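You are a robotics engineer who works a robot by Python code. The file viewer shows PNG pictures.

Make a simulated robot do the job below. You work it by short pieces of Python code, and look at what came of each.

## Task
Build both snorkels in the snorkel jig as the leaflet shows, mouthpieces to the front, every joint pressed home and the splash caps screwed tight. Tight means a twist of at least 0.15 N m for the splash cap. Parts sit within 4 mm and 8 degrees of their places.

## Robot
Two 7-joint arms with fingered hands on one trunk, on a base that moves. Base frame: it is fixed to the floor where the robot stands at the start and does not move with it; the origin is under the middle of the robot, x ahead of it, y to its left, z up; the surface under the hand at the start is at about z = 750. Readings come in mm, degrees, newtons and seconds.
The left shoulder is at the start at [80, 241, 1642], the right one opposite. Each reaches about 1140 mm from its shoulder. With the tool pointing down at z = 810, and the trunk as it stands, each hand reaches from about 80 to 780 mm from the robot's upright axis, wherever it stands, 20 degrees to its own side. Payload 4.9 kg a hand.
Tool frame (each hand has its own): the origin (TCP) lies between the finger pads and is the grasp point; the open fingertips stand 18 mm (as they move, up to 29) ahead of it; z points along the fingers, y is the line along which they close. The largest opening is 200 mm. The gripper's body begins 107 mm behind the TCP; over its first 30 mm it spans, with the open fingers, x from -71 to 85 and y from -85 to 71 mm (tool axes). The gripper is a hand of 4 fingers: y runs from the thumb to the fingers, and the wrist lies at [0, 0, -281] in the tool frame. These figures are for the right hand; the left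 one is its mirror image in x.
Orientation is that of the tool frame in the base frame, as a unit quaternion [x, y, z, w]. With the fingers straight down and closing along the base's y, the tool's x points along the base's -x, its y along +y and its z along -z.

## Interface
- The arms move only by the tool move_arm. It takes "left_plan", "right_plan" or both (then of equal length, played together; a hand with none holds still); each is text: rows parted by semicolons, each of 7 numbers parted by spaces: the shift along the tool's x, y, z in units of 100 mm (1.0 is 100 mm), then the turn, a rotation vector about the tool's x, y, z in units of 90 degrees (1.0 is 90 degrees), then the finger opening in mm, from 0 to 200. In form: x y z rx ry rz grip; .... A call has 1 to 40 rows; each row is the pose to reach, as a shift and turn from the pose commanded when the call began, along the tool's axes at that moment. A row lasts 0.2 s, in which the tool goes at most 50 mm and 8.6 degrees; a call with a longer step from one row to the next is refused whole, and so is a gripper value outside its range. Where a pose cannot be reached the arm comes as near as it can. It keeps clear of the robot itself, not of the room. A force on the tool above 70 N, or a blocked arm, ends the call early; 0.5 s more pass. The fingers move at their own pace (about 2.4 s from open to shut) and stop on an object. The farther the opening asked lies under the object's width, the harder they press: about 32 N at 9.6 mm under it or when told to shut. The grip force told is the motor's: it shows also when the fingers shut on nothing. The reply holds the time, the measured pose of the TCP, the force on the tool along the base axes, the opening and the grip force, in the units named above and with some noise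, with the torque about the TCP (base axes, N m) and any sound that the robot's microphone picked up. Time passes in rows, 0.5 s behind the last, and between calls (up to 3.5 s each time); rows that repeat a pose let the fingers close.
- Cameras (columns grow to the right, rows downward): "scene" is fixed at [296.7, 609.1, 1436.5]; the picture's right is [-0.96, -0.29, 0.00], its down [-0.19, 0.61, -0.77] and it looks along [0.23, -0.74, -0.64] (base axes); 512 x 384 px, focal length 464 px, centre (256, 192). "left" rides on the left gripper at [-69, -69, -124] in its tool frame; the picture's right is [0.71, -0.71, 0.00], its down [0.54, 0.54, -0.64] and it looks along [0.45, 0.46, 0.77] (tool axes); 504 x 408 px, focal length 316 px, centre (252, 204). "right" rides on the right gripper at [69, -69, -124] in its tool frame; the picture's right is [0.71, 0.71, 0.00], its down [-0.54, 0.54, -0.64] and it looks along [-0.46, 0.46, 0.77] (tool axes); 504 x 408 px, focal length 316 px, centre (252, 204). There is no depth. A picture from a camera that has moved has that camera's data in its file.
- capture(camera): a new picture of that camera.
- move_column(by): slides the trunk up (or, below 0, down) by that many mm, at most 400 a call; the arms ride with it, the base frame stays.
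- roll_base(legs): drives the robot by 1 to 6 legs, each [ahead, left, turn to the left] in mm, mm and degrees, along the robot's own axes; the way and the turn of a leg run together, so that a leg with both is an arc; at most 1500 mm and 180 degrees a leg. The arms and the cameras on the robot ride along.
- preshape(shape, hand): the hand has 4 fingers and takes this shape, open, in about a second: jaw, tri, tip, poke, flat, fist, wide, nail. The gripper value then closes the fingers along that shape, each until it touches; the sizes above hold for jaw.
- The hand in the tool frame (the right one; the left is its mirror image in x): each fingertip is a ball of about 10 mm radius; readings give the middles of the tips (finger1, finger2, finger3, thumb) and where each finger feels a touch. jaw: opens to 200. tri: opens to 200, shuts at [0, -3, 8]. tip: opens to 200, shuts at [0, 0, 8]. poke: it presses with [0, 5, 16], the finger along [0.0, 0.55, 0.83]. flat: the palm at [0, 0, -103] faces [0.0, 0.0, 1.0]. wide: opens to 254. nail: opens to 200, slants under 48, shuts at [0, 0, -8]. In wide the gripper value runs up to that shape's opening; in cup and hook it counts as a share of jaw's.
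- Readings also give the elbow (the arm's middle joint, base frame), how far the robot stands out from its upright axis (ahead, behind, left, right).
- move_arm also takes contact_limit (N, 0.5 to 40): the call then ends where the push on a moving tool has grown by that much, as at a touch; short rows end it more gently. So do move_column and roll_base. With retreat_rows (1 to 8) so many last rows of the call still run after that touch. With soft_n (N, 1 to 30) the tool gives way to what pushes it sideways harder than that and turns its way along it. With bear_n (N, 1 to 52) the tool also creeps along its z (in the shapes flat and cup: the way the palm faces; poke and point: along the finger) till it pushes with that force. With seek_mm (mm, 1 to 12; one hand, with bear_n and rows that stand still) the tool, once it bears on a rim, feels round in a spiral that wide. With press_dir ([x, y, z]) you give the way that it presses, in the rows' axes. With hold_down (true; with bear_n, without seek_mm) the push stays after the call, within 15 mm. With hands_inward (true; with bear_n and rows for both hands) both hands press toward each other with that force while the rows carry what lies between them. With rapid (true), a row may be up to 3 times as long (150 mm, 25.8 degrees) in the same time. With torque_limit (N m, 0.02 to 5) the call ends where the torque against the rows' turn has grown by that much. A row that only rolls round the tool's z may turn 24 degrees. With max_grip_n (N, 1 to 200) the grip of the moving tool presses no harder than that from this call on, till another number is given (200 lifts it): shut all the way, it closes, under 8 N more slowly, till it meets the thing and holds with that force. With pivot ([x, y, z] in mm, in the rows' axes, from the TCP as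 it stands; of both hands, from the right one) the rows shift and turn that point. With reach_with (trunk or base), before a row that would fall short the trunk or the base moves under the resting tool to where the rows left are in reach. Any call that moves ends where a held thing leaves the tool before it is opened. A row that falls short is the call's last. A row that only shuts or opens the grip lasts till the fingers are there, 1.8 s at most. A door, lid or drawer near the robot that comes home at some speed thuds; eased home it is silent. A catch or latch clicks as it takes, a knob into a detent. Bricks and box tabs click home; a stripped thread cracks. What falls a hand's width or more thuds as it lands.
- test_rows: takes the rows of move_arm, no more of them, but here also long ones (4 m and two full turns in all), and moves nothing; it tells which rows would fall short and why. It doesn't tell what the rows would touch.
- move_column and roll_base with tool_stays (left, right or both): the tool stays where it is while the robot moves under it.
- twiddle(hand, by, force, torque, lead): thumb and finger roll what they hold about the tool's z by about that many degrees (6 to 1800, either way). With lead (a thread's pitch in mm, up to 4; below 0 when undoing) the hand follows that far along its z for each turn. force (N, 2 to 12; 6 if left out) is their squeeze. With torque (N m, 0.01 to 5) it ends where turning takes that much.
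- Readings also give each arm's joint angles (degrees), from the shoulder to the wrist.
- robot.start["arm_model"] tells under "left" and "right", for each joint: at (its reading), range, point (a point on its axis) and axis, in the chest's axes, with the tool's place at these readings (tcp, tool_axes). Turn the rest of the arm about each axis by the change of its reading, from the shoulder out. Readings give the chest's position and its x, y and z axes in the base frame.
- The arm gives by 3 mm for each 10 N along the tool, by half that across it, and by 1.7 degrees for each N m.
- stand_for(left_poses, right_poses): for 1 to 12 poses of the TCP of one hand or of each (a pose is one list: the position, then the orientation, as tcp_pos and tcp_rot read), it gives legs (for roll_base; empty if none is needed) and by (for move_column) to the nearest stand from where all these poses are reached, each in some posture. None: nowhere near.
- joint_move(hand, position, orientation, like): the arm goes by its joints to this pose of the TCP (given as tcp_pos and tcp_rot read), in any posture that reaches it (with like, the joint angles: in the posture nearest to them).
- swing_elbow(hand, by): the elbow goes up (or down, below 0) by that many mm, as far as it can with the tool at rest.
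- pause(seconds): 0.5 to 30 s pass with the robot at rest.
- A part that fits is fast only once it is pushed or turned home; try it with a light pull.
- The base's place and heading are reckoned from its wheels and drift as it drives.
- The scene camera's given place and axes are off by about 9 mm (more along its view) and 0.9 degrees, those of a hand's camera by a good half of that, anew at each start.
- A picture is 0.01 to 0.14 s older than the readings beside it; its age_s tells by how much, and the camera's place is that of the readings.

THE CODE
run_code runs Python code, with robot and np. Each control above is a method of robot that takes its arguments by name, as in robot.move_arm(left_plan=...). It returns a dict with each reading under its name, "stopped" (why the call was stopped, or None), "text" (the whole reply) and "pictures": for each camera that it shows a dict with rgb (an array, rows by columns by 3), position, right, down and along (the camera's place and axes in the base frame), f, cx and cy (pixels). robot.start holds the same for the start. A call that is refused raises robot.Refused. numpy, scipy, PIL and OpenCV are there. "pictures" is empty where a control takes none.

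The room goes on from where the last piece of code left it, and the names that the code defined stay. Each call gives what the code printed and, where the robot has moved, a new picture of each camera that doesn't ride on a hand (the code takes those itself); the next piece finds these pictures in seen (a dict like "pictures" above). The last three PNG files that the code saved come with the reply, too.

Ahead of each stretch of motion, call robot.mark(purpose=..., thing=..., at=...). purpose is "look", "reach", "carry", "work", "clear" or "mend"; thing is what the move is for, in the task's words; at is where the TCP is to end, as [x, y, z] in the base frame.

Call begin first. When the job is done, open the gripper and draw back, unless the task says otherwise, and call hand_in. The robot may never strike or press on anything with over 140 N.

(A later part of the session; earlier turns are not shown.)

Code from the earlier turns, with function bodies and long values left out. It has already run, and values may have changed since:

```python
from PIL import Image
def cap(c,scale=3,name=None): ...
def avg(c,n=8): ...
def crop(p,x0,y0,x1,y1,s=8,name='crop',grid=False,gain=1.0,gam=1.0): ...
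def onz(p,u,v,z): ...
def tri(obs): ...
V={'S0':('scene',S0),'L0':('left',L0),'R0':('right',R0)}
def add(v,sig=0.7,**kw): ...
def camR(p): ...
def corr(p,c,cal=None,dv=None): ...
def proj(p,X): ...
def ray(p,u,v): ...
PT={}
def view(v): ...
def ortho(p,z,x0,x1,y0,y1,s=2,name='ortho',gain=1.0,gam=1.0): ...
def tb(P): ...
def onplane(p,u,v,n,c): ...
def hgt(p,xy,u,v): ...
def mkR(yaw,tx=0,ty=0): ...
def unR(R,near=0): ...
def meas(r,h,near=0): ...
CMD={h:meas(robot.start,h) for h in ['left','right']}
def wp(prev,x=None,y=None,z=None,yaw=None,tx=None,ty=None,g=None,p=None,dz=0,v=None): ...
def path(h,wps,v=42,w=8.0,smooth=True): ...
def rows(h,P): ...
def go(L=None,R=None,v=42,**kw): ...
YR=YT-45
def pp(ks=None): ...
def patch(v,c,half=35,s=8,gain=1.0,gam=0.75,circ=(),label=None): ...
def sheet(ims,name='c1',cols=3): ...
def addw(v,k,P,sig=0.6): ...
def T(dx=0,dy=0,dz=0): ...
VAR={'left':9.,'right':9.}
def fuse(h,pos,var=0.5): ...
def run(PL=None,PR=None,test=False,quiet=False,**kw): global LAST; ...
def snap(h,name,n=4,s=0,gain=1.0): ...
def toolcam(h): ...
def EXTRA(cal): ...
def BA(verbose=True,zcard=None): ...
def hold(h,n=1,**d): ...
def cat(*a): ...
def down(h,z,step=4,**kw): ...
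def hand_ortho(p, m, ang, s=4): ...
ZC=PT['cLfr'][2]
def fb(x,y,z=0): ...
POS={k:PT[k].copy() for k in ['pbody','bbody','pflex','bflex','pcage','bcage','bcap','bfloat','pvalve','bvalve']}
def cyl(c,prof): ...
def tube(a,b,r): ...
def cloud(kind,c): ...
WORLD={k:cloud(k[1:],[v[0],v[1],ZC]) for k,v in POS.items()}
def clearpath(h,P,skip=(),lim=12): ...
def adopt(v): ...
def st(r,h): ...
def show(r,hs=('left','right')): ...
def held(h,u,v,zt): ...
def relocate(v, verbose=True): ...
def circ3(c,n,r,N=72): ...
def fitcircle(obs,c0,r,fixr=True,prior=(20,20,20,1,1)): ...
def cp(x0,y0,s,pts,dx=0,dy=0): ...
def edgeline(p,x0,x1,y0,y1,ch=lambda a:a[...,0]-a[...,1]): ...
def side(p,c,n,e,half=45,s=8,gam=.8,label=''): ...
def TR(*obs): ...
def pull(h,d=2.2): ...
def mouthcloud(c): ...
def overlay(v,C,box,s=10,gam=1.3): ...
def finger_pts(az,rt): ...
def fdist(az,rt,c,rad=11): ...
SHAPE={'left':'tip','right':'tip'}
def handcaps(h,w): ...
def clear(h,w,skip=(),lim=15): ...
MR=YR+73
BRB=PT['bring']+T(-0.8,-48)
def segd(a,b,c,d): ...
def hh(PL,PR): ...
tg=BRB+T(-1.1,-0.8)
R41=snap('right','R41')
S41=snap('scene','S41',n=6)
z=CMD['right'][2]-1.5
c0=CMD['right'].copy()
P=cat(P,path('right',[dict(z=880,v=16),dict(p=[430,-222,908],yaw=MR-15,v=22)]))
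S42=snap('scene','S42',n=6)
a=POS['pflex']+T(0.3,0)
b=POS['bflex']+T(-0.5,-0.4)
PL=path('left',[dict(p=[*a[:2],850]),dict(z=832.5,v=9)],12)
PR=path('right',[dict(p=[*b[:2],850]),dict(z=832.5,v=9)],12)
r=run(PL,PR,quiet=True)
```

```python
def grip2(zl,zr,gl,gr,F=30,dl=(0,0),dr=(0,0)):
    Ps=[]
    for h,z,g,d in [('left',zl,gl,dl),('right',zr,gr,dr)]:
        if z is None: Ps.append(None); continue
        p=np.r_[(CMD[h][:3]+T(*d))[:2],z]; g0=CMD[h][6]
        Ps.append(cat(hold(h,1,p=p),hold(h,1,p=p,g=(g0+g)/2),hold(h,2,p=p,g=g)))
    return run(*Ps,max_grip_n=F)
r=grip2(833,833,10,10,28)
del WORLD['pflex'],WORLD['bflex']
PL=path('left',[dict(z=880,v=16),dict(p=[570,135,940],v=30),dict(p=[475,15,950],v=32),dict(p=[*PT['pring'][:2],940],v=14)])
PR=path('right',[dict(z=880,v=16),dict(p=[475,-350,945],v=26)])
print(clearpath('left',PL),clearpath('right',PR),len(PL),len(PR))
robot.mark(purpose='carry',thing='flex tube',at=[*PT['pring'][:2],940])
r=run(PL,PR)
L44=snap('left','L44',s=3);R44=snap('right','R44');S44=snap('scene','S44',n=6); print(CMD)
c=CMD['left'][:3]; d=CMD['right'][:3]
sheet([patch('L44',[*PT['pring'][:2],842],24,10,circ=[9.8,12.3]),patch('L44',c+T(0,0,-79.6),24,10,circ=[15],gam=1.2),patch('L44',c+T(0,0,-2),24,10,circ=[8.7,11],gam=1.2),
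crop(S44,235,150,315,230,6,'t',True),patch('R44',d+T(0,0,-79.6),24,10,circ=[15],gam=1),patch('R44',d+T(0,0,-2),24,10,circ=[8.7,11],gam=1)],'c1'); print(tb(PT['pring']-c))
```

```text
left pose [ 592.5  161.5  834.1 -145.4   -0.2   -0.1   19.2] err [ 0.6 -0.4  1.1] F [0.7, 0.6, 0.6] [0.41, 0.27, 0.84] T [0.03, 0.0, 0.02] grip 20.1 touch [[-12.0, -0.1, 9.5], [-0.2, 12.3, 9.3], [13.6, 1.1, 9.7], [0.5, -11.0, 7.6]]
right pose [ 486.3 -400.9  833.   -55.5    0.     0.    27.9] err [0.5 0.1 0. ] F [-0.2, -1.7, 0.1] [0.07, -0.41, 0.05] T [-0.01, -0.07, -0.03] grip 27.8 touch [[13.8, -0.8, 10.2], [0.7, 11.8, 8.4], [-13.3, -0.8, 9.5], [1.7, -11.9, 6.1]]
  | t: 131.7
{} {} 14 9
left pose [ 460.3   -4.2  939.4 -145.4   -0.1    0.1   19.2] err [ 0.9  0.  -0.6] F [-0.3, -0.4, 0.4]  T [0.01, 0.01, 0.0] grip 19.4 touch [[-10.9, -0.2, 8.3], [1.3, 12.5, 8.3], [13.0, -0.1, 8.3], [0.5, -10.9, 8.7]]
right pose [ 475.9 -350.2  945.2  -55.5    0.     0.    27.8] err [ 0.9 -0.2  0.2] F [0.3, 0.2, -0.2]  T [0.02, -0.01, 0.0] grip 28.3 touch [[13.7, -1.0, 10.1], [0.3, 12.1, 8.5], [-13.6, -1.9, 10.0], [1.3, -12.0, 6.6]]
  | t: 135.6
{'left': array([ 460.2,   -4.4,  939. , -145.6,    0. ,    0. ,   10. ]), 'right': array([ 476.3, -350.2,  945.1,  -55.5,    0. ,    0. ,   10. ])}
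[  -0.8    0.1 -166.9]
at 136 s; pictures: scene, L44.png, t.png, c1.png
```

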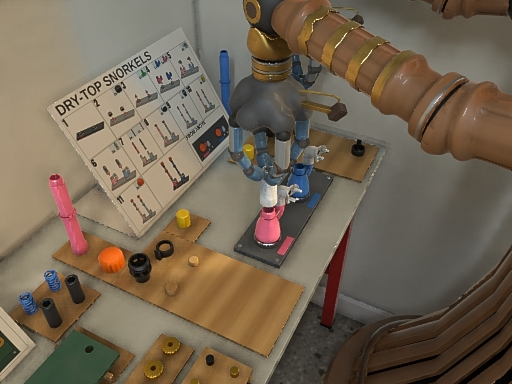

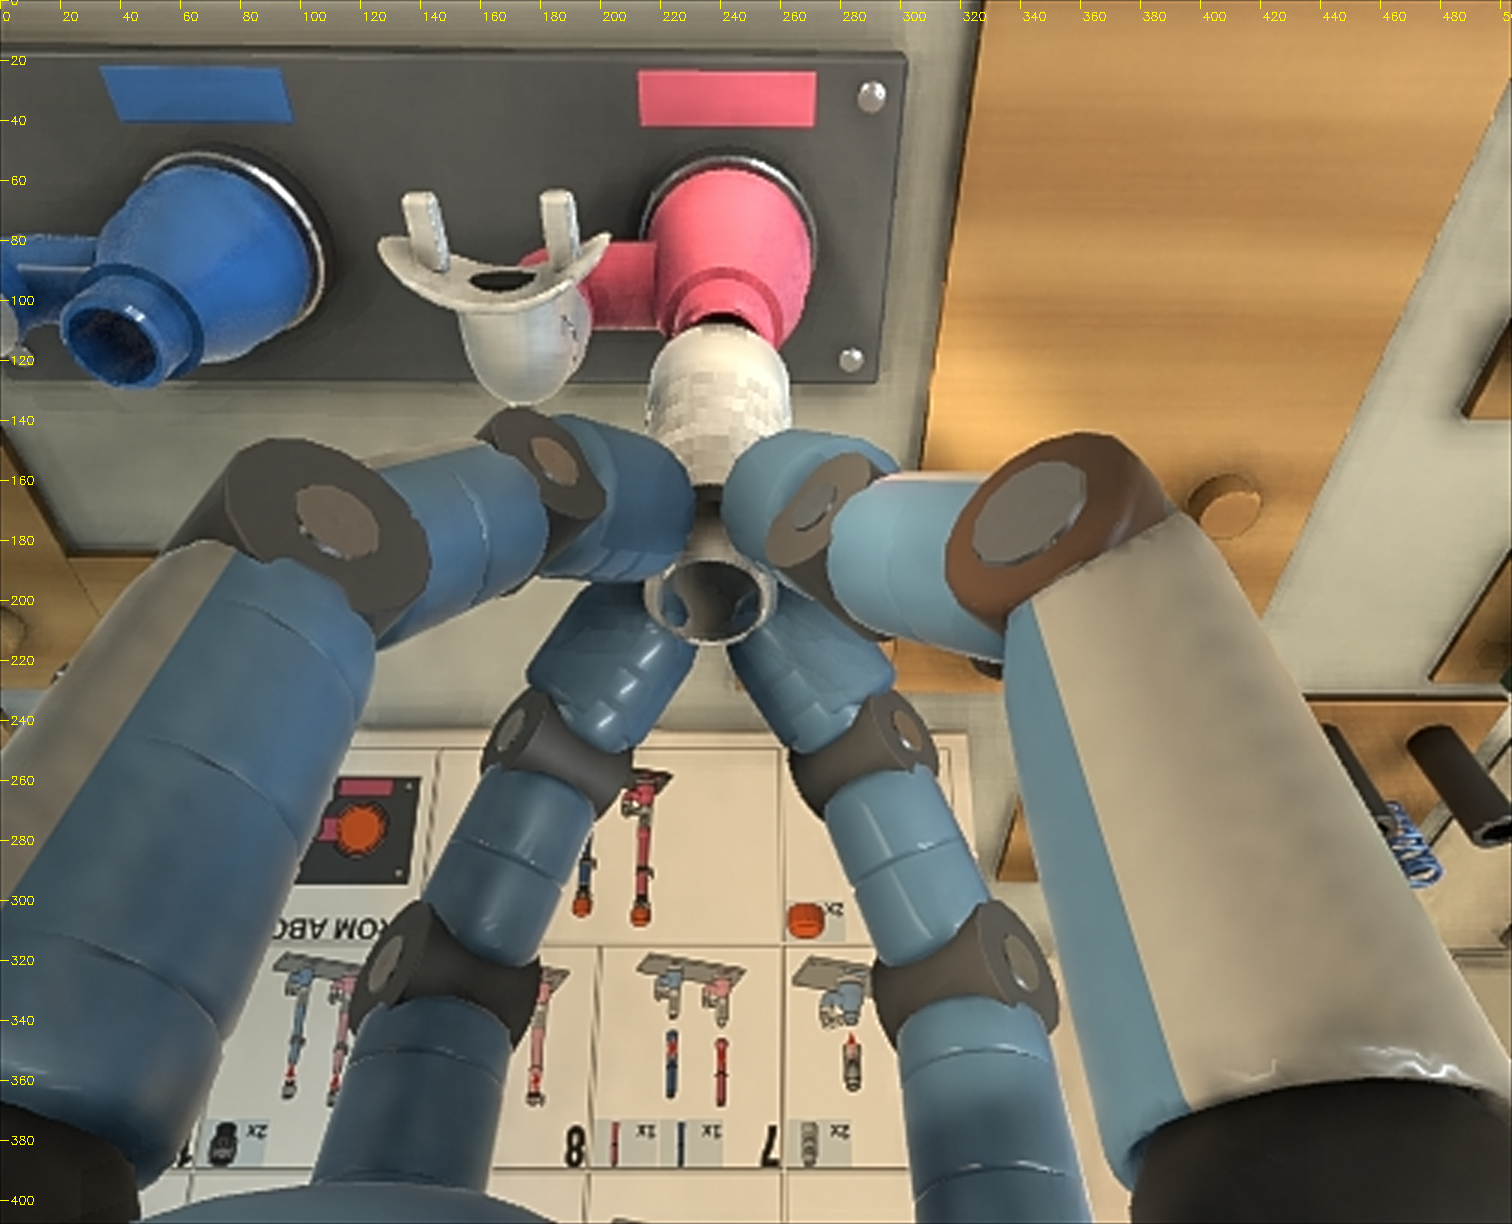

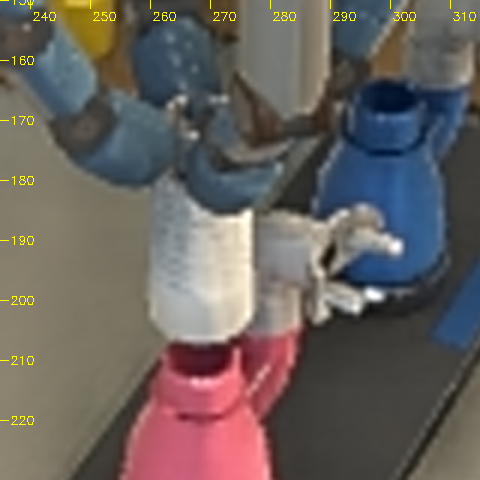

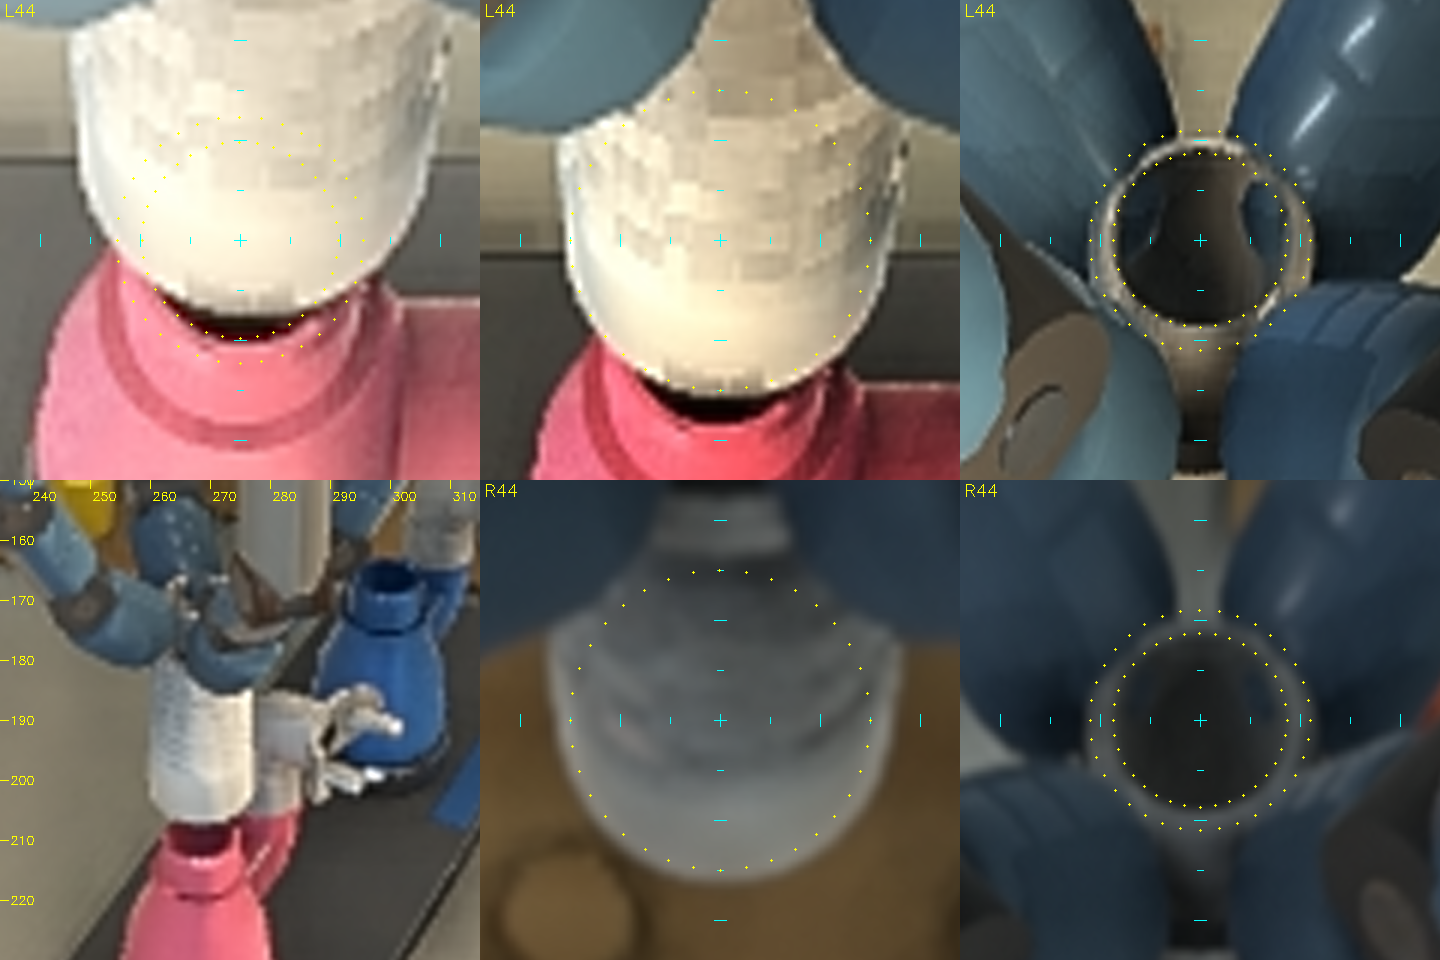

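```python
print(CMD, VAR)
print({k:np.round(tb(v),1) for k,v in POS.items()})
print(WORLD.keys())
```

```text
{'left': array([ 460.2,   -4.4,  939. , -145.6,    0. ,    0. ,   10. ]), 'right': array([ 476.3, -350.2,  945.1,  -55.5,    0. ,    0. ,   10. ])} {'left': np.float64(0.24137251110174945), 'right': np.float64(0.23877463549082692)}
{'pbody': array([446.8, 265.8, 821.1]), 'bbody': array([ 461.5, -232.5,  821.3]), 'pflex': array([552. , 267.5, 831.3]), 'bflex': array([ 551.2, -305.6,  831.3]), 'pcage': array([618.2, 266.7, 802. ]), 'bcage': array([ 611.7, -271.1,  802. ]), 'bcap': array([ 687.1, -307.8,  780.9]), 'bfloat': array([ 615.9, -152.7,  787.4]), 'pvalve': array([381.2, 273.6, 774.8]), 'bvalve': array([ 613.3, -195.1,  774.7]), 'pcap': array([684.9, 266.7, 780.9]), 'pfloat': array([626.6, 115.3, 785.9]), 'pclip': array([617.1, 195. , 769.8]), 'bclip': array([ 382.4, -294.9,  770.6]), 'pbar': array([779.3, 268.6, 930.5]), 'bbar': array([ 771. , -308.6,  934.8]), 'pmouth': array([552.5, 196.6, 753.4]), 'bmouth': array([ 551.5, -233.7,  753.4])}
dict_keys(['pcage', 'bcage', 'bcap', 'bfloat', 'pcap', 'pfloat', 'pclip', 'bclip', 'pbar', 'bbar', 'peg1', 'peg2', 'leaf', 'ppurge', 'bpurge', 'pbody', 'bbody', 'jig', 'pmouth', 'bmouth'])
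at 136 s; pictures: none, as the robot has not moved
```

```python
tgt=PT['pring']+T(-0.2,0.5)
robot.mark(purpose='work',thing='flex tube onto the left (pink) body',at=[float(tgt[0]),float(tgt[1]),907.])
zs=[933,928,924,920.5,917,913.5,910,907,904.5]
P=np.array([wp(CMD['left'],x=tgt[0],y=tgt[1],z=z) for z in zs])
r=run(PL=P,contact_limit=8); print(r['stopped'],CMD['left'])
snap('left','L45',s=2)
```

```text
left pose [ 460.1   -3.9  907.9 -145.4   -0.2   -0.1   19.1] err [ 0.8 -0.2  3.4] F [0.6, -0.3, 2.7]  T [0.06, -0.01, -0.01] grip 28.2 touch [[-10.3, 0.1, 8.1], [0.9, 12.6, 8.1], [13.8, -0.2, 8.4], [1.4, -11.2, 8.5]]
  | t: 137.9
None [ 459.6   -3.8  905.6 -145.6    0.     0.    10. ]
at 138 s; pictures: scene, L45.png
```

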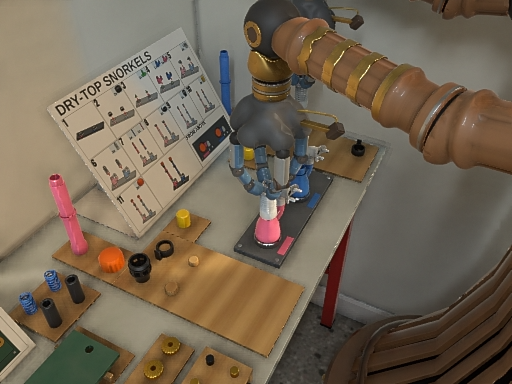

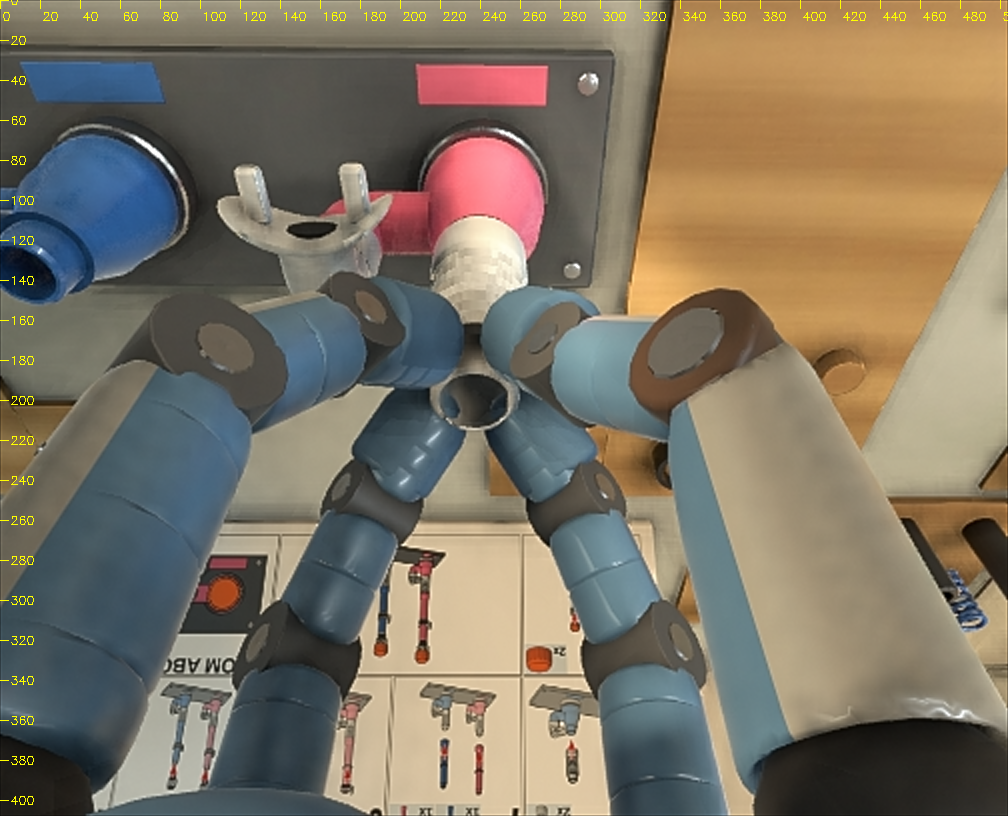

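```python
r=down('left',899,step=2.3,contact_limit=12); print(r['stopped'],CMD['left'])
snap('left','L46',s=2)
```

```text
left pose [ 459.7   -4.2  904.5 -145.6    0.    -0.1   19.3] err [ 0.1 -0.4  5.5] F [-2.1, -0.6, 2.1]  T [0.06, -0.19, -0.01] grip 27.7 touch [[-11.9, 0.2, 8.7], [1.0, 12.1, 8.1], [14.3, 0.0, 11.2], [1.4, -11.6, 7.8]]
  | t: 139.2 | heard: snap | stopped in row 3 (left hand): the force on the tool changed by as much as was asked; the commanded pose now lies on the row's line, as far along as the tool got
stopped in row 3 (left hand): the force on the tool changed by as much as was asked; the commanded pose now lies on the row's line, as far along as the tool got [ 460.    -4.1  903.8 -145.6    0.     0.    10. ]
at 139 s; pictures: scene, L46.png
```

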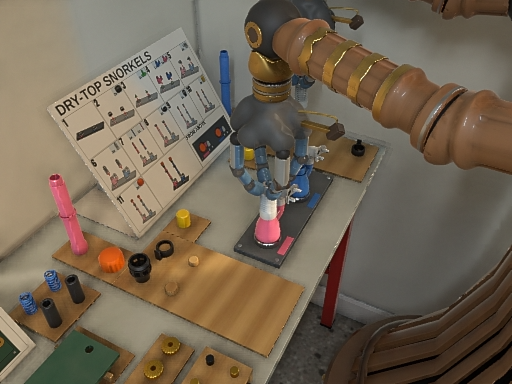

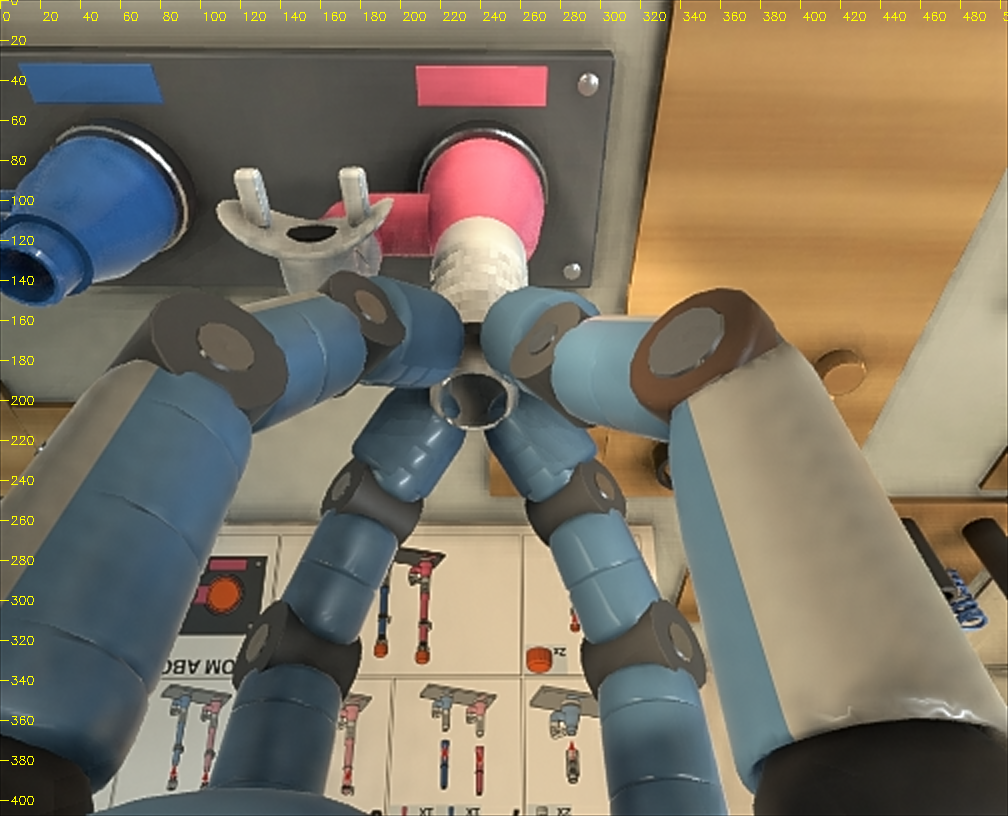

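```python
robot.mark(purpose='work',thing='light pull on the flex tube (pink)',at=[460.,-4.,906.])
r=pull('left',2.6); print(CMD['left'])
```

```text
left pose [ 459.2   -4.2  904.7 -145.6    0.    -0.1   19.2] err [-0.8 -0.1 -1.7] F [-1.4, 0.2, -6.6] [-0.45, -0.18, -7.05] T [0.07, -0.13, 0.02] grip 27.7 touch [[-11.6, 0.3, 7.9], [0.9, 12.1, 7.2], [14.4, 0.3, 11.9], [1.1, -10.6, 7.4]]
  | t: 140.3
[ 459.7   -4.2  906.6 -145.6    0.     0.    10. ]
at 140 s; pictures: scene
```

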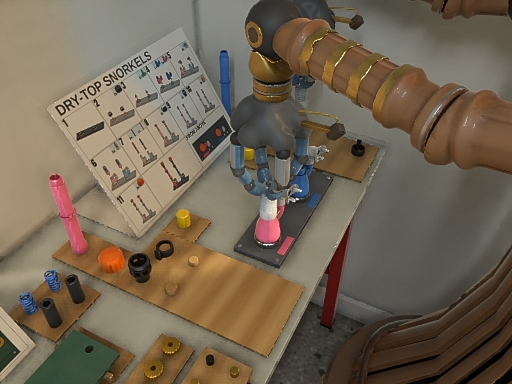

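```python
WORLD['pflex']=cloud('flex',np.r_[PT['pring'][:2],824.5])
save={h:CMD[h].copy() for h in CMD}
CMD['left']=wp(CMD['left'],z=904.8,g=44)
hb=fb(775,268.6,978)
PL=path('left',[dict(dz=48),dict(p=fb(590,235,985)),dict(p=hb,g=50)],42)
tR=PT['bring']+T(0.7,0.2)
PR=cat(hold('right',2),path('right',[dict(p=fb(500,-215,968)),dict(x=tR[0],y=tR[1],z=966),dict(z=940,v=20)],30))
print(len(PL),len(PR),hh(PL,PR),clearpath('left',PL),clearpath('right',PR))
CMD.update({h:save[h].copy() for h in save})
run(PL,PR,test=True)
run(PL=cat(PL,[wp(PL[-1],z=950),wp(PL[-1],z=935),wp(PL[-1],z=900),wp(PL[-1],z=880)]),test=True)
```

```text
13 13 208.6 {'pflex': 6.5} {}
13 rows: every row is in reach
17 rows: left hand would fall short: row 16, 17 (row 16: the arm is stretched; short by 11.0 mm and 0.0 degrees; the last pose is in reach with the trunk moved by -50.0 mm; with reach_with the robot looks for a place from which the rows are in reach)
left fingertips at the last pose, as now bent (base frame): [[796.0, 114.0, 874.0], [820.0, 108.0, 874.0], [825.0, 133.0, 874.0], [801.0, 137.0, 874.0]]
at 140 s; pictures: scene
```

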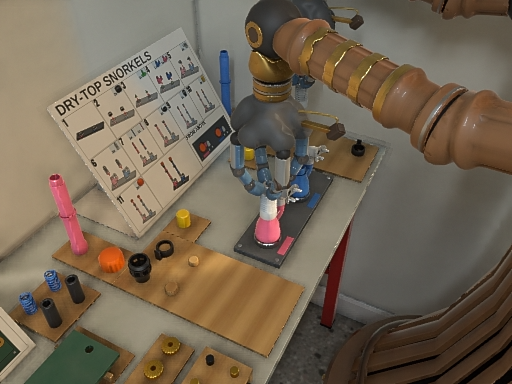

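```python
robot.mark(purpose='clear',thing='flex tube on the pink body',at=[459.7,-4.2,904.8])
r=run(PL=cat(hold('left',1,z=904.8),hold('left',2,z=904.8,g=44)),quiet=True); print(r['left_gripper_width'],r['left_force'])
PL=path('left',[dict(dz=48),dict(p=fb(590,235,985)),dict(p=hb,g=50)],42)
PR=cat(hold('right',2),path('right',[dict(p=fb(500,-215,968)),dict(x=tR[0],y=tR[1],z=966),dict(z=940,v=20)],30))
robot.mark(purpose='carry',thing='flex tube to the right (blue) body; left hand on to the pink barrel',at=[float(tR[0]),float(tR[1]),940.])
r=run(PL,PR)
snap('left','L47',s=2); snap('right','R47',s=2)
```

```text
43.6 [0.8, 0.2, 0.5]
left pose [ 812.   123.4  978.  -145.6    0.1    0.1   49.2] err [0.9 1.2 0. ] F [-0.6, -0.1, 0.2]  T [0.0, 0.01, 0.01] grip 0.1 touch None
right pose [ 431.6 -151.2  941.7  -55.5    0.     0.    28.3] err [-0.6 -0.   1.7] F [0.6, 0.2, -0.7]  T [0.01, -0.02, -0.03] grip 28.4 touch [[14.4, -0.3, 10.5], [0.4, 10.1, 5.4], [-13.1, -0.2, 9.7], [1.6, -12.3, 5.8]]
  | t: 145.6
at 146 s; pictures: scene, L47.png, R47.png
```

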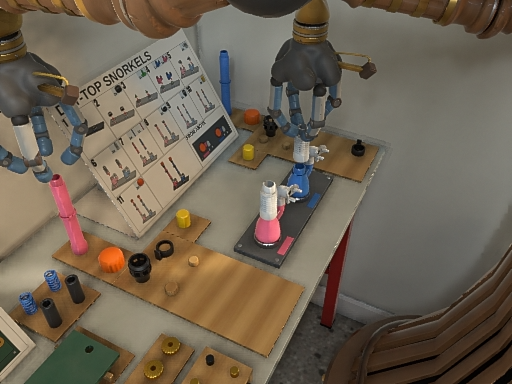

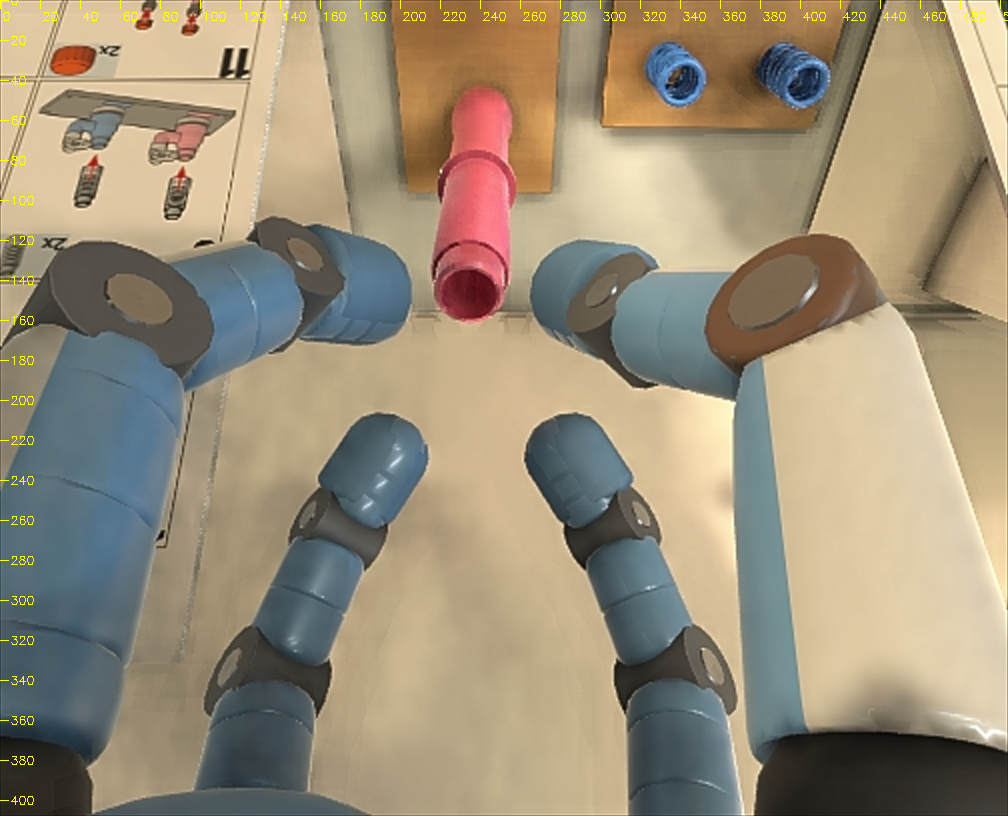

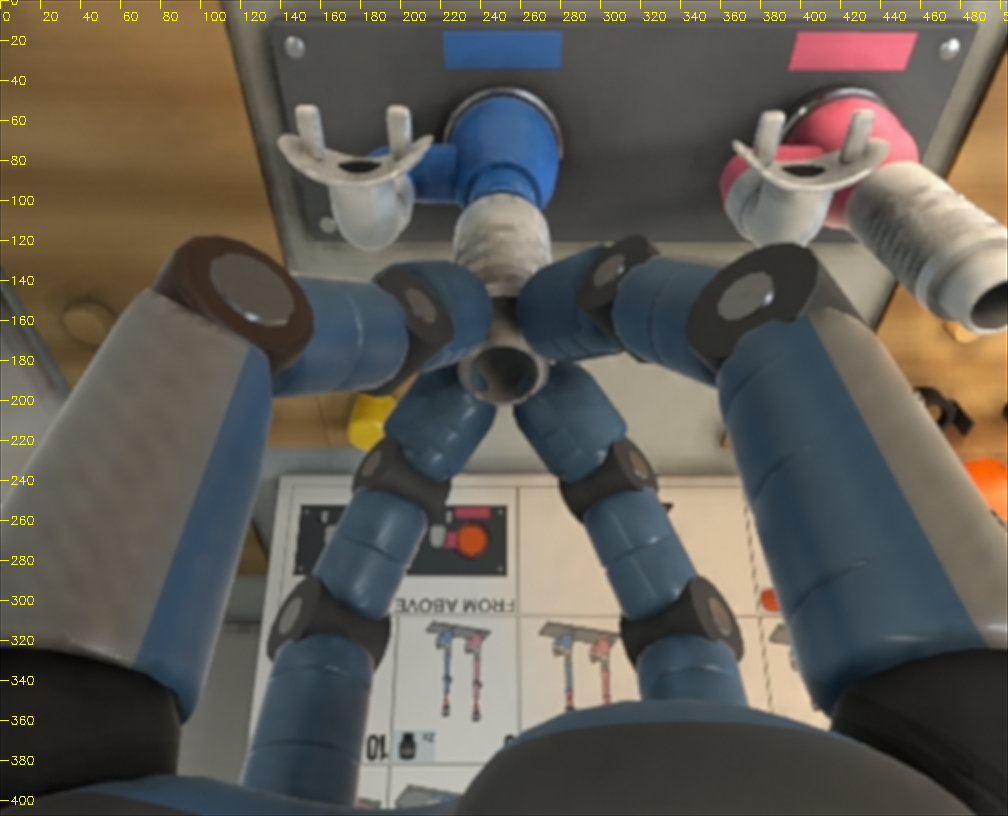

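```python
c=CMD['right'][:3]; print(CMD)
ims=[patch('R47',np.r_[PT['bring'][:2],842],30,8,circ=[9.8,12.3],gam=.6,label='neck top'),
     patch('R47',np.r_[PT['bring'][:2],826],30,8,circ=[12.3,15],gam=.6,label='neck base'),
     patch('R47',np.r_[c[:2],c[2]-79.6],30,8,circ=[15.5],gam=.7,label='flex bottom'),
     patch('L47',fb(775,268.6,931.5),30,8,circ=[9.5,11.5],label='bar top'),
     patch('L47',fb(775,268.6,851),30,8,circ=[14,17],label='collar'),
     patch('L47',fb(775,268.6,753.4),30,8,circ=[15.5],label='foot')]
sheet(ims,'c1',3)
snap('scene','S47'); crop(V['S47'][1],30,150,110,270,8,'c2',True)
```

```text
{'left': array([ 811.7,  123.5,  977.3, -145.6,    0. ,    0. ,   50. ]), 'right': array([ 431.8, -151.7,  940.9,  -55.5,    0. ,    0. ,   10. ])}
at 146 s; pictures: c1.png, c2.png
```

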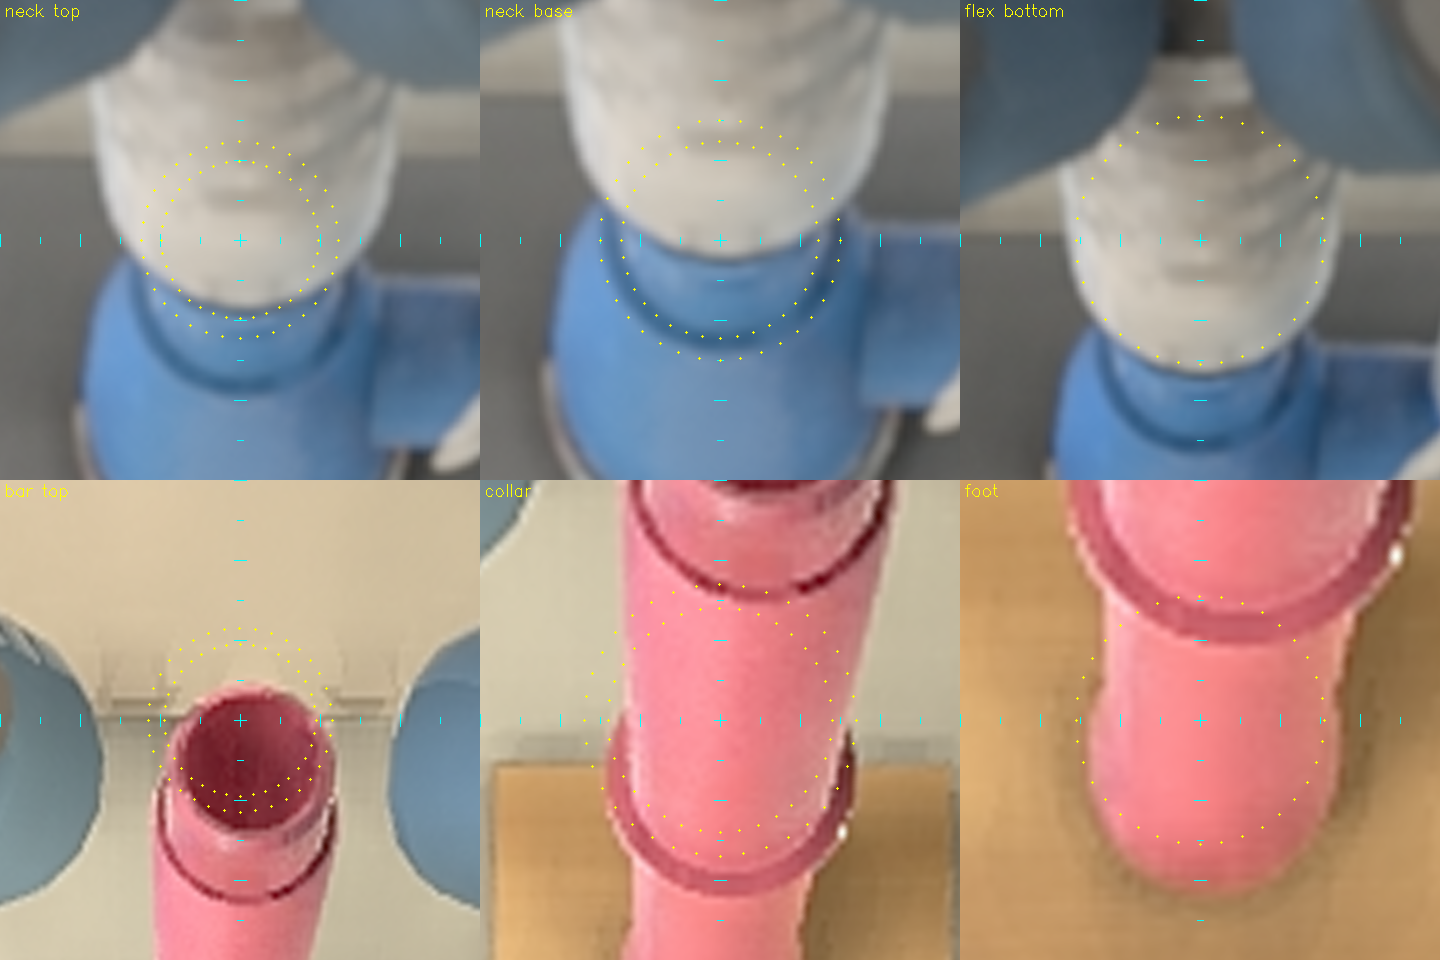

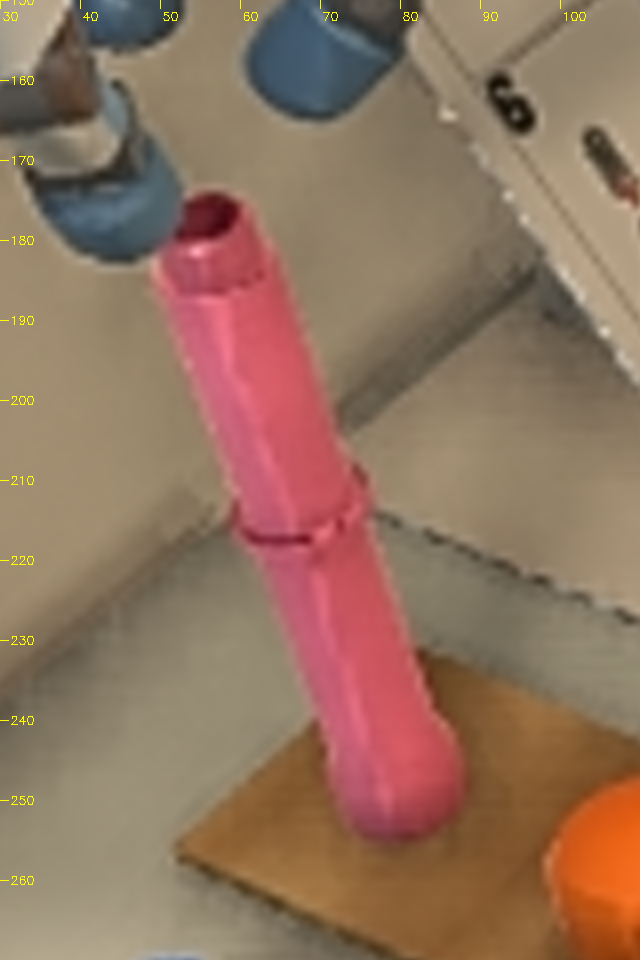

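```python
POS['pbar']=fb(768.8,267.1,933.6); WORLD['pbar']=cloud('bar',np.r_[POS['pbar'][:2],753.4-1.5])
tgt=PT['bring']+T(0.9,0.3)
robot.mark(purpose='work',thing='flex tube onto the right (blue) body',at=[float(tgt[0]),float(tgt[1]),904.5])
zs=[934,928,924,920.5,917,913.5,910,907,904.5,902,899.5,897]
P=np.array([wp(CMD['right'],x=tgt[0],y=tgt[1],z=z) for z in zs])
r=run(PR=P,contact_limit=12); print(r['stopped'],CMD['right'])
snap('right','R48',s=2)
```

```text
right pose [ 432.9 -150.6  904.4  -55.5   -0.2   -0.4   28.3] err [0.5 0.5 7.4] F [1.2, -2.6, 0.7]  T [0.07, -0.04, 0.01] grip 28.1 touch [[13.9, -0.9, 9.7], [0.2, 10.9, 7.6], [-13.2, 0.2, 11.4], [1.2, -12.8, 5.6]]
  | t: 148.7 | heard: snap | stopped in row 12 (right hand): the force on the tool changed by as much as was asked; the commanded pose now lies on the row's line, as far along as the tool got
stopped in row 12 (right hand): the force on the tool changed by as much as was asked; the commanded pose now lies on the row's line, as far along as the tool got [ 432.7 -150.2  904.2  -55.5    0.     0.    10. ]
at 149 s; pictures: scene, R48.png
```

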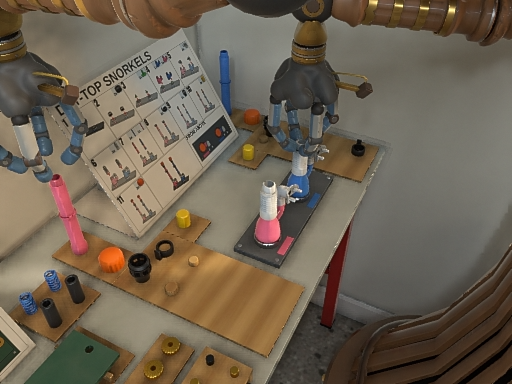

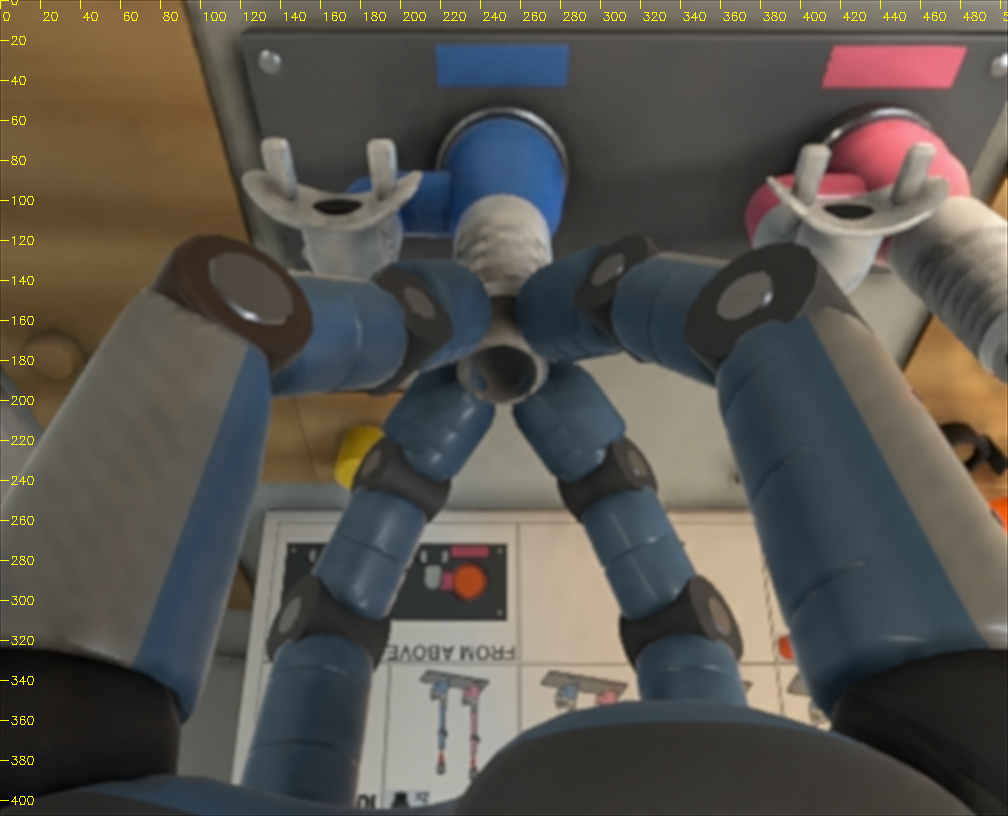

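```python
robot.mark(purpose='work',thing='light pull on the flex tube (blue)',at=[432.7,-150.2,906.4])
r=pull('right',2.2); print(CMD['right'])
WORLD['bflex']=cloud('flex',np.r_[PT['bring'][:2],824.5])
save={h:CMD[h].copy() for h in CMD}
CMD['right']=wp(CMD['right'],z=904.6,g=44)
hbR=fb(769,-303,978)
PR=path('right',[dict(dz=48),dict(p=fb(590,-275,985)),dict(p=fb(680,-300,985)),dict(p=hbR,g=44)],42)
print(len(PR),clearpath('right',PR,lim=25))
print(clear('right',wp(CMD['right'],p=fb(771,-308.6,935),g=44),lim=30))
CMD.update({h:save[h].copy() for h in save})
run(PR=cat(PR,[wp(PR[-1],z=935)]),test=True)
```

```text
right pose [ 432.6 -150.6  904.5  -55.5   -0.2   -0.4   28.2] err [-0.1 -0.4 -1.9] F [0.4, -2.8, -4.4] [1.11, -2.05, -3.48] T [0.05, -0.03, 0.03] grip 27.8 touch [[13.2, -1.0, 10.4], [-0.4, 10.8, 7.9], [-12.8, -0.7, 9.6], [0.3, -13.2, 4.8]]
  | t: 149.4
[ 432.6 -150.2  906.1  -55.5    0.     0.    10. ]
14 {'bflex': 5.1, 'wall': 15.7, 'bbar': 24.7, 'leaf': 16.0}
{'bbar': 7.4, 'leaf': 17.7, 'wall': 10.1}
15 rows: every row is in reach
at 149 s; pictures: scene
```

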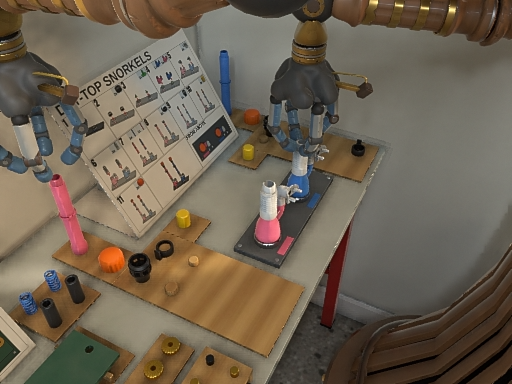

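```python
robot.mark(purpose='clear',thing='flex tube on the blue body',at=[432.6,-150.2,904.6])
r=run(PR=cat(hold('right',1,z=904.6),hold('right',2,z=904.6,g=44)),quiet=True); print(r['right_gripper_width'],r['right_force'])
PR=path('right',[dict(dz=48),dict(p=fb(590,-275,985)),dict(p=fb(680,-300,985)),dict(p=hbR,g=44)],42)
gl=np.r_[POS['pbar'][:2],935.2]
PL=path('left',[dict(x=gl[0],y=gl[1],z=965),dict(z=gl[2],g=42)],8)
PL=cat(hold('left',len(PR)-len(PL)),PL)
print(clearpath('left',PL))
robot.mark(purpose='reach',thing='the pink and the blue barrel',at=[float(v) for v in hbR])
r=run(PL,PR)
snap('left','L49',s=2); snap('right','R49',s=2)
```

```text
43.2 [0.8, -1.1, 0.7]
{'leaf': 11.6, 'pbar': 7.1}
left pose [ 803.7  121.2  936.2 -145.6    0.1    0.1   41. ] err [-1.  -0.7  1. ] F [0.1, -0.8, 0.1]  T [0.02, -0.01, 0.0] grip 0.1 touch None
right pose [ 700.2 -439.4  977.8  -55.4    0.1    0.1   43.6] err [-0.4 -0.8 -0.2] F [-0.6, -1.3, -1.0]  T [0.01, 0.02, -0.02] grip 0.0 touch None
  | t: 155.2
at 155 s; pictures: scene, L49.png, R49.png
```

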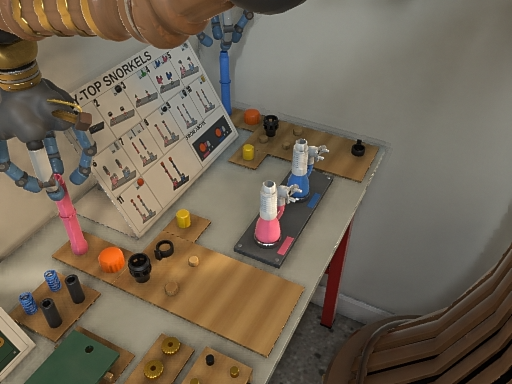

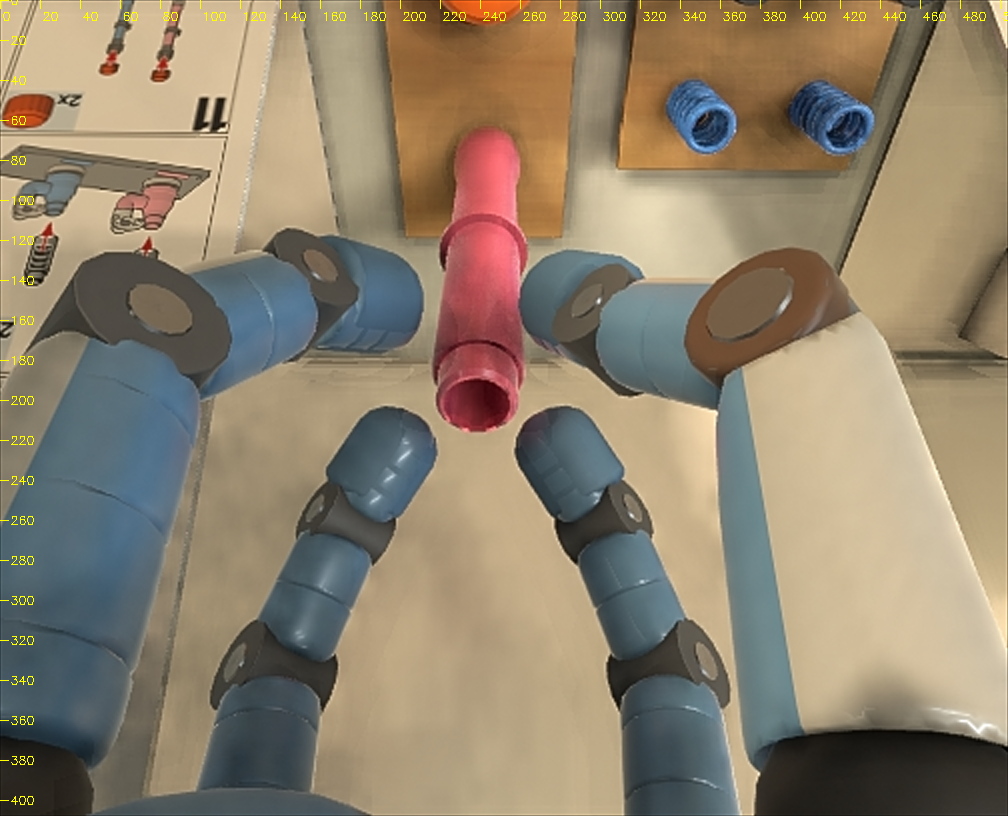

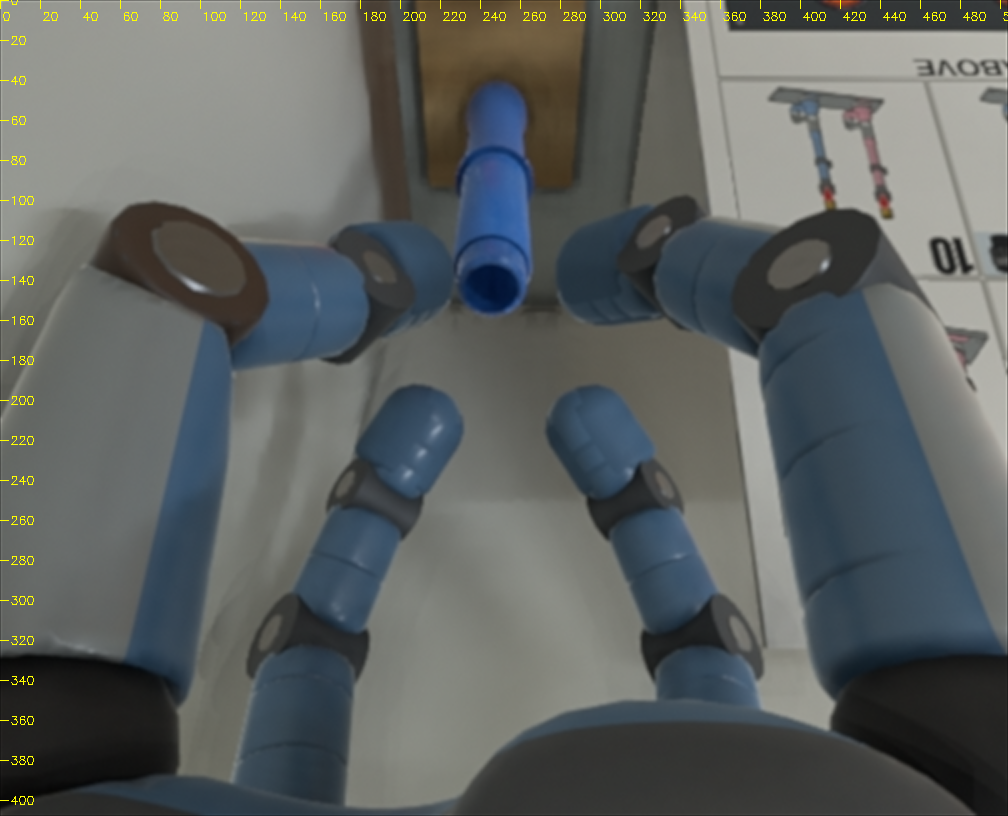

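```python
print(CMD, tb(CMD['left'][:3]), tb(CMD['right'][:3]))
cl=CMD['left'][:3]; cr=CMD['right'][:3]
ims=[patch('L49',np.r_[cl[:2],933.6],30,8,circ=[8.7,10.5],label='L top'),
     patch('L49',np.r_[cl[:2],851],30,8,circ=[15.5],label='L collar'),
     patch('L49',np.r_[cl[:2],753.4],30,8,circ=[15.5],label='L foot'),
     patch('R49',fb(769,-308,933.6),30,8,circ=[8.7,10.5],gam=.6,label='R top'),
     patch('R49',fb(769,-308,851),30,8,circ=[15.5],gam=.6,label='R collar'),
     patch('R49',fb(769,-308,753.4),30,8,circ=[15.5],gam=.6,label='R foot')]
sheet(ims,'c1',3)
Image.fromarray(patch('R49',fb(790,-330,750),100,4,gam=.6)).save('c2.png')
```

```text
{'left': array([ 803.8,  121.4,  935.9, -145.6,    0. ,    0. ,   42. ]), 'right': array([ 700. , -439. ,  977.8,  -55.5,    0. ,    0. ,   44. ])} [768.  266.5 935.9] [ 768.5 -303.5  977.8]
at 155 s; pictures: c1.png, c2.png
```

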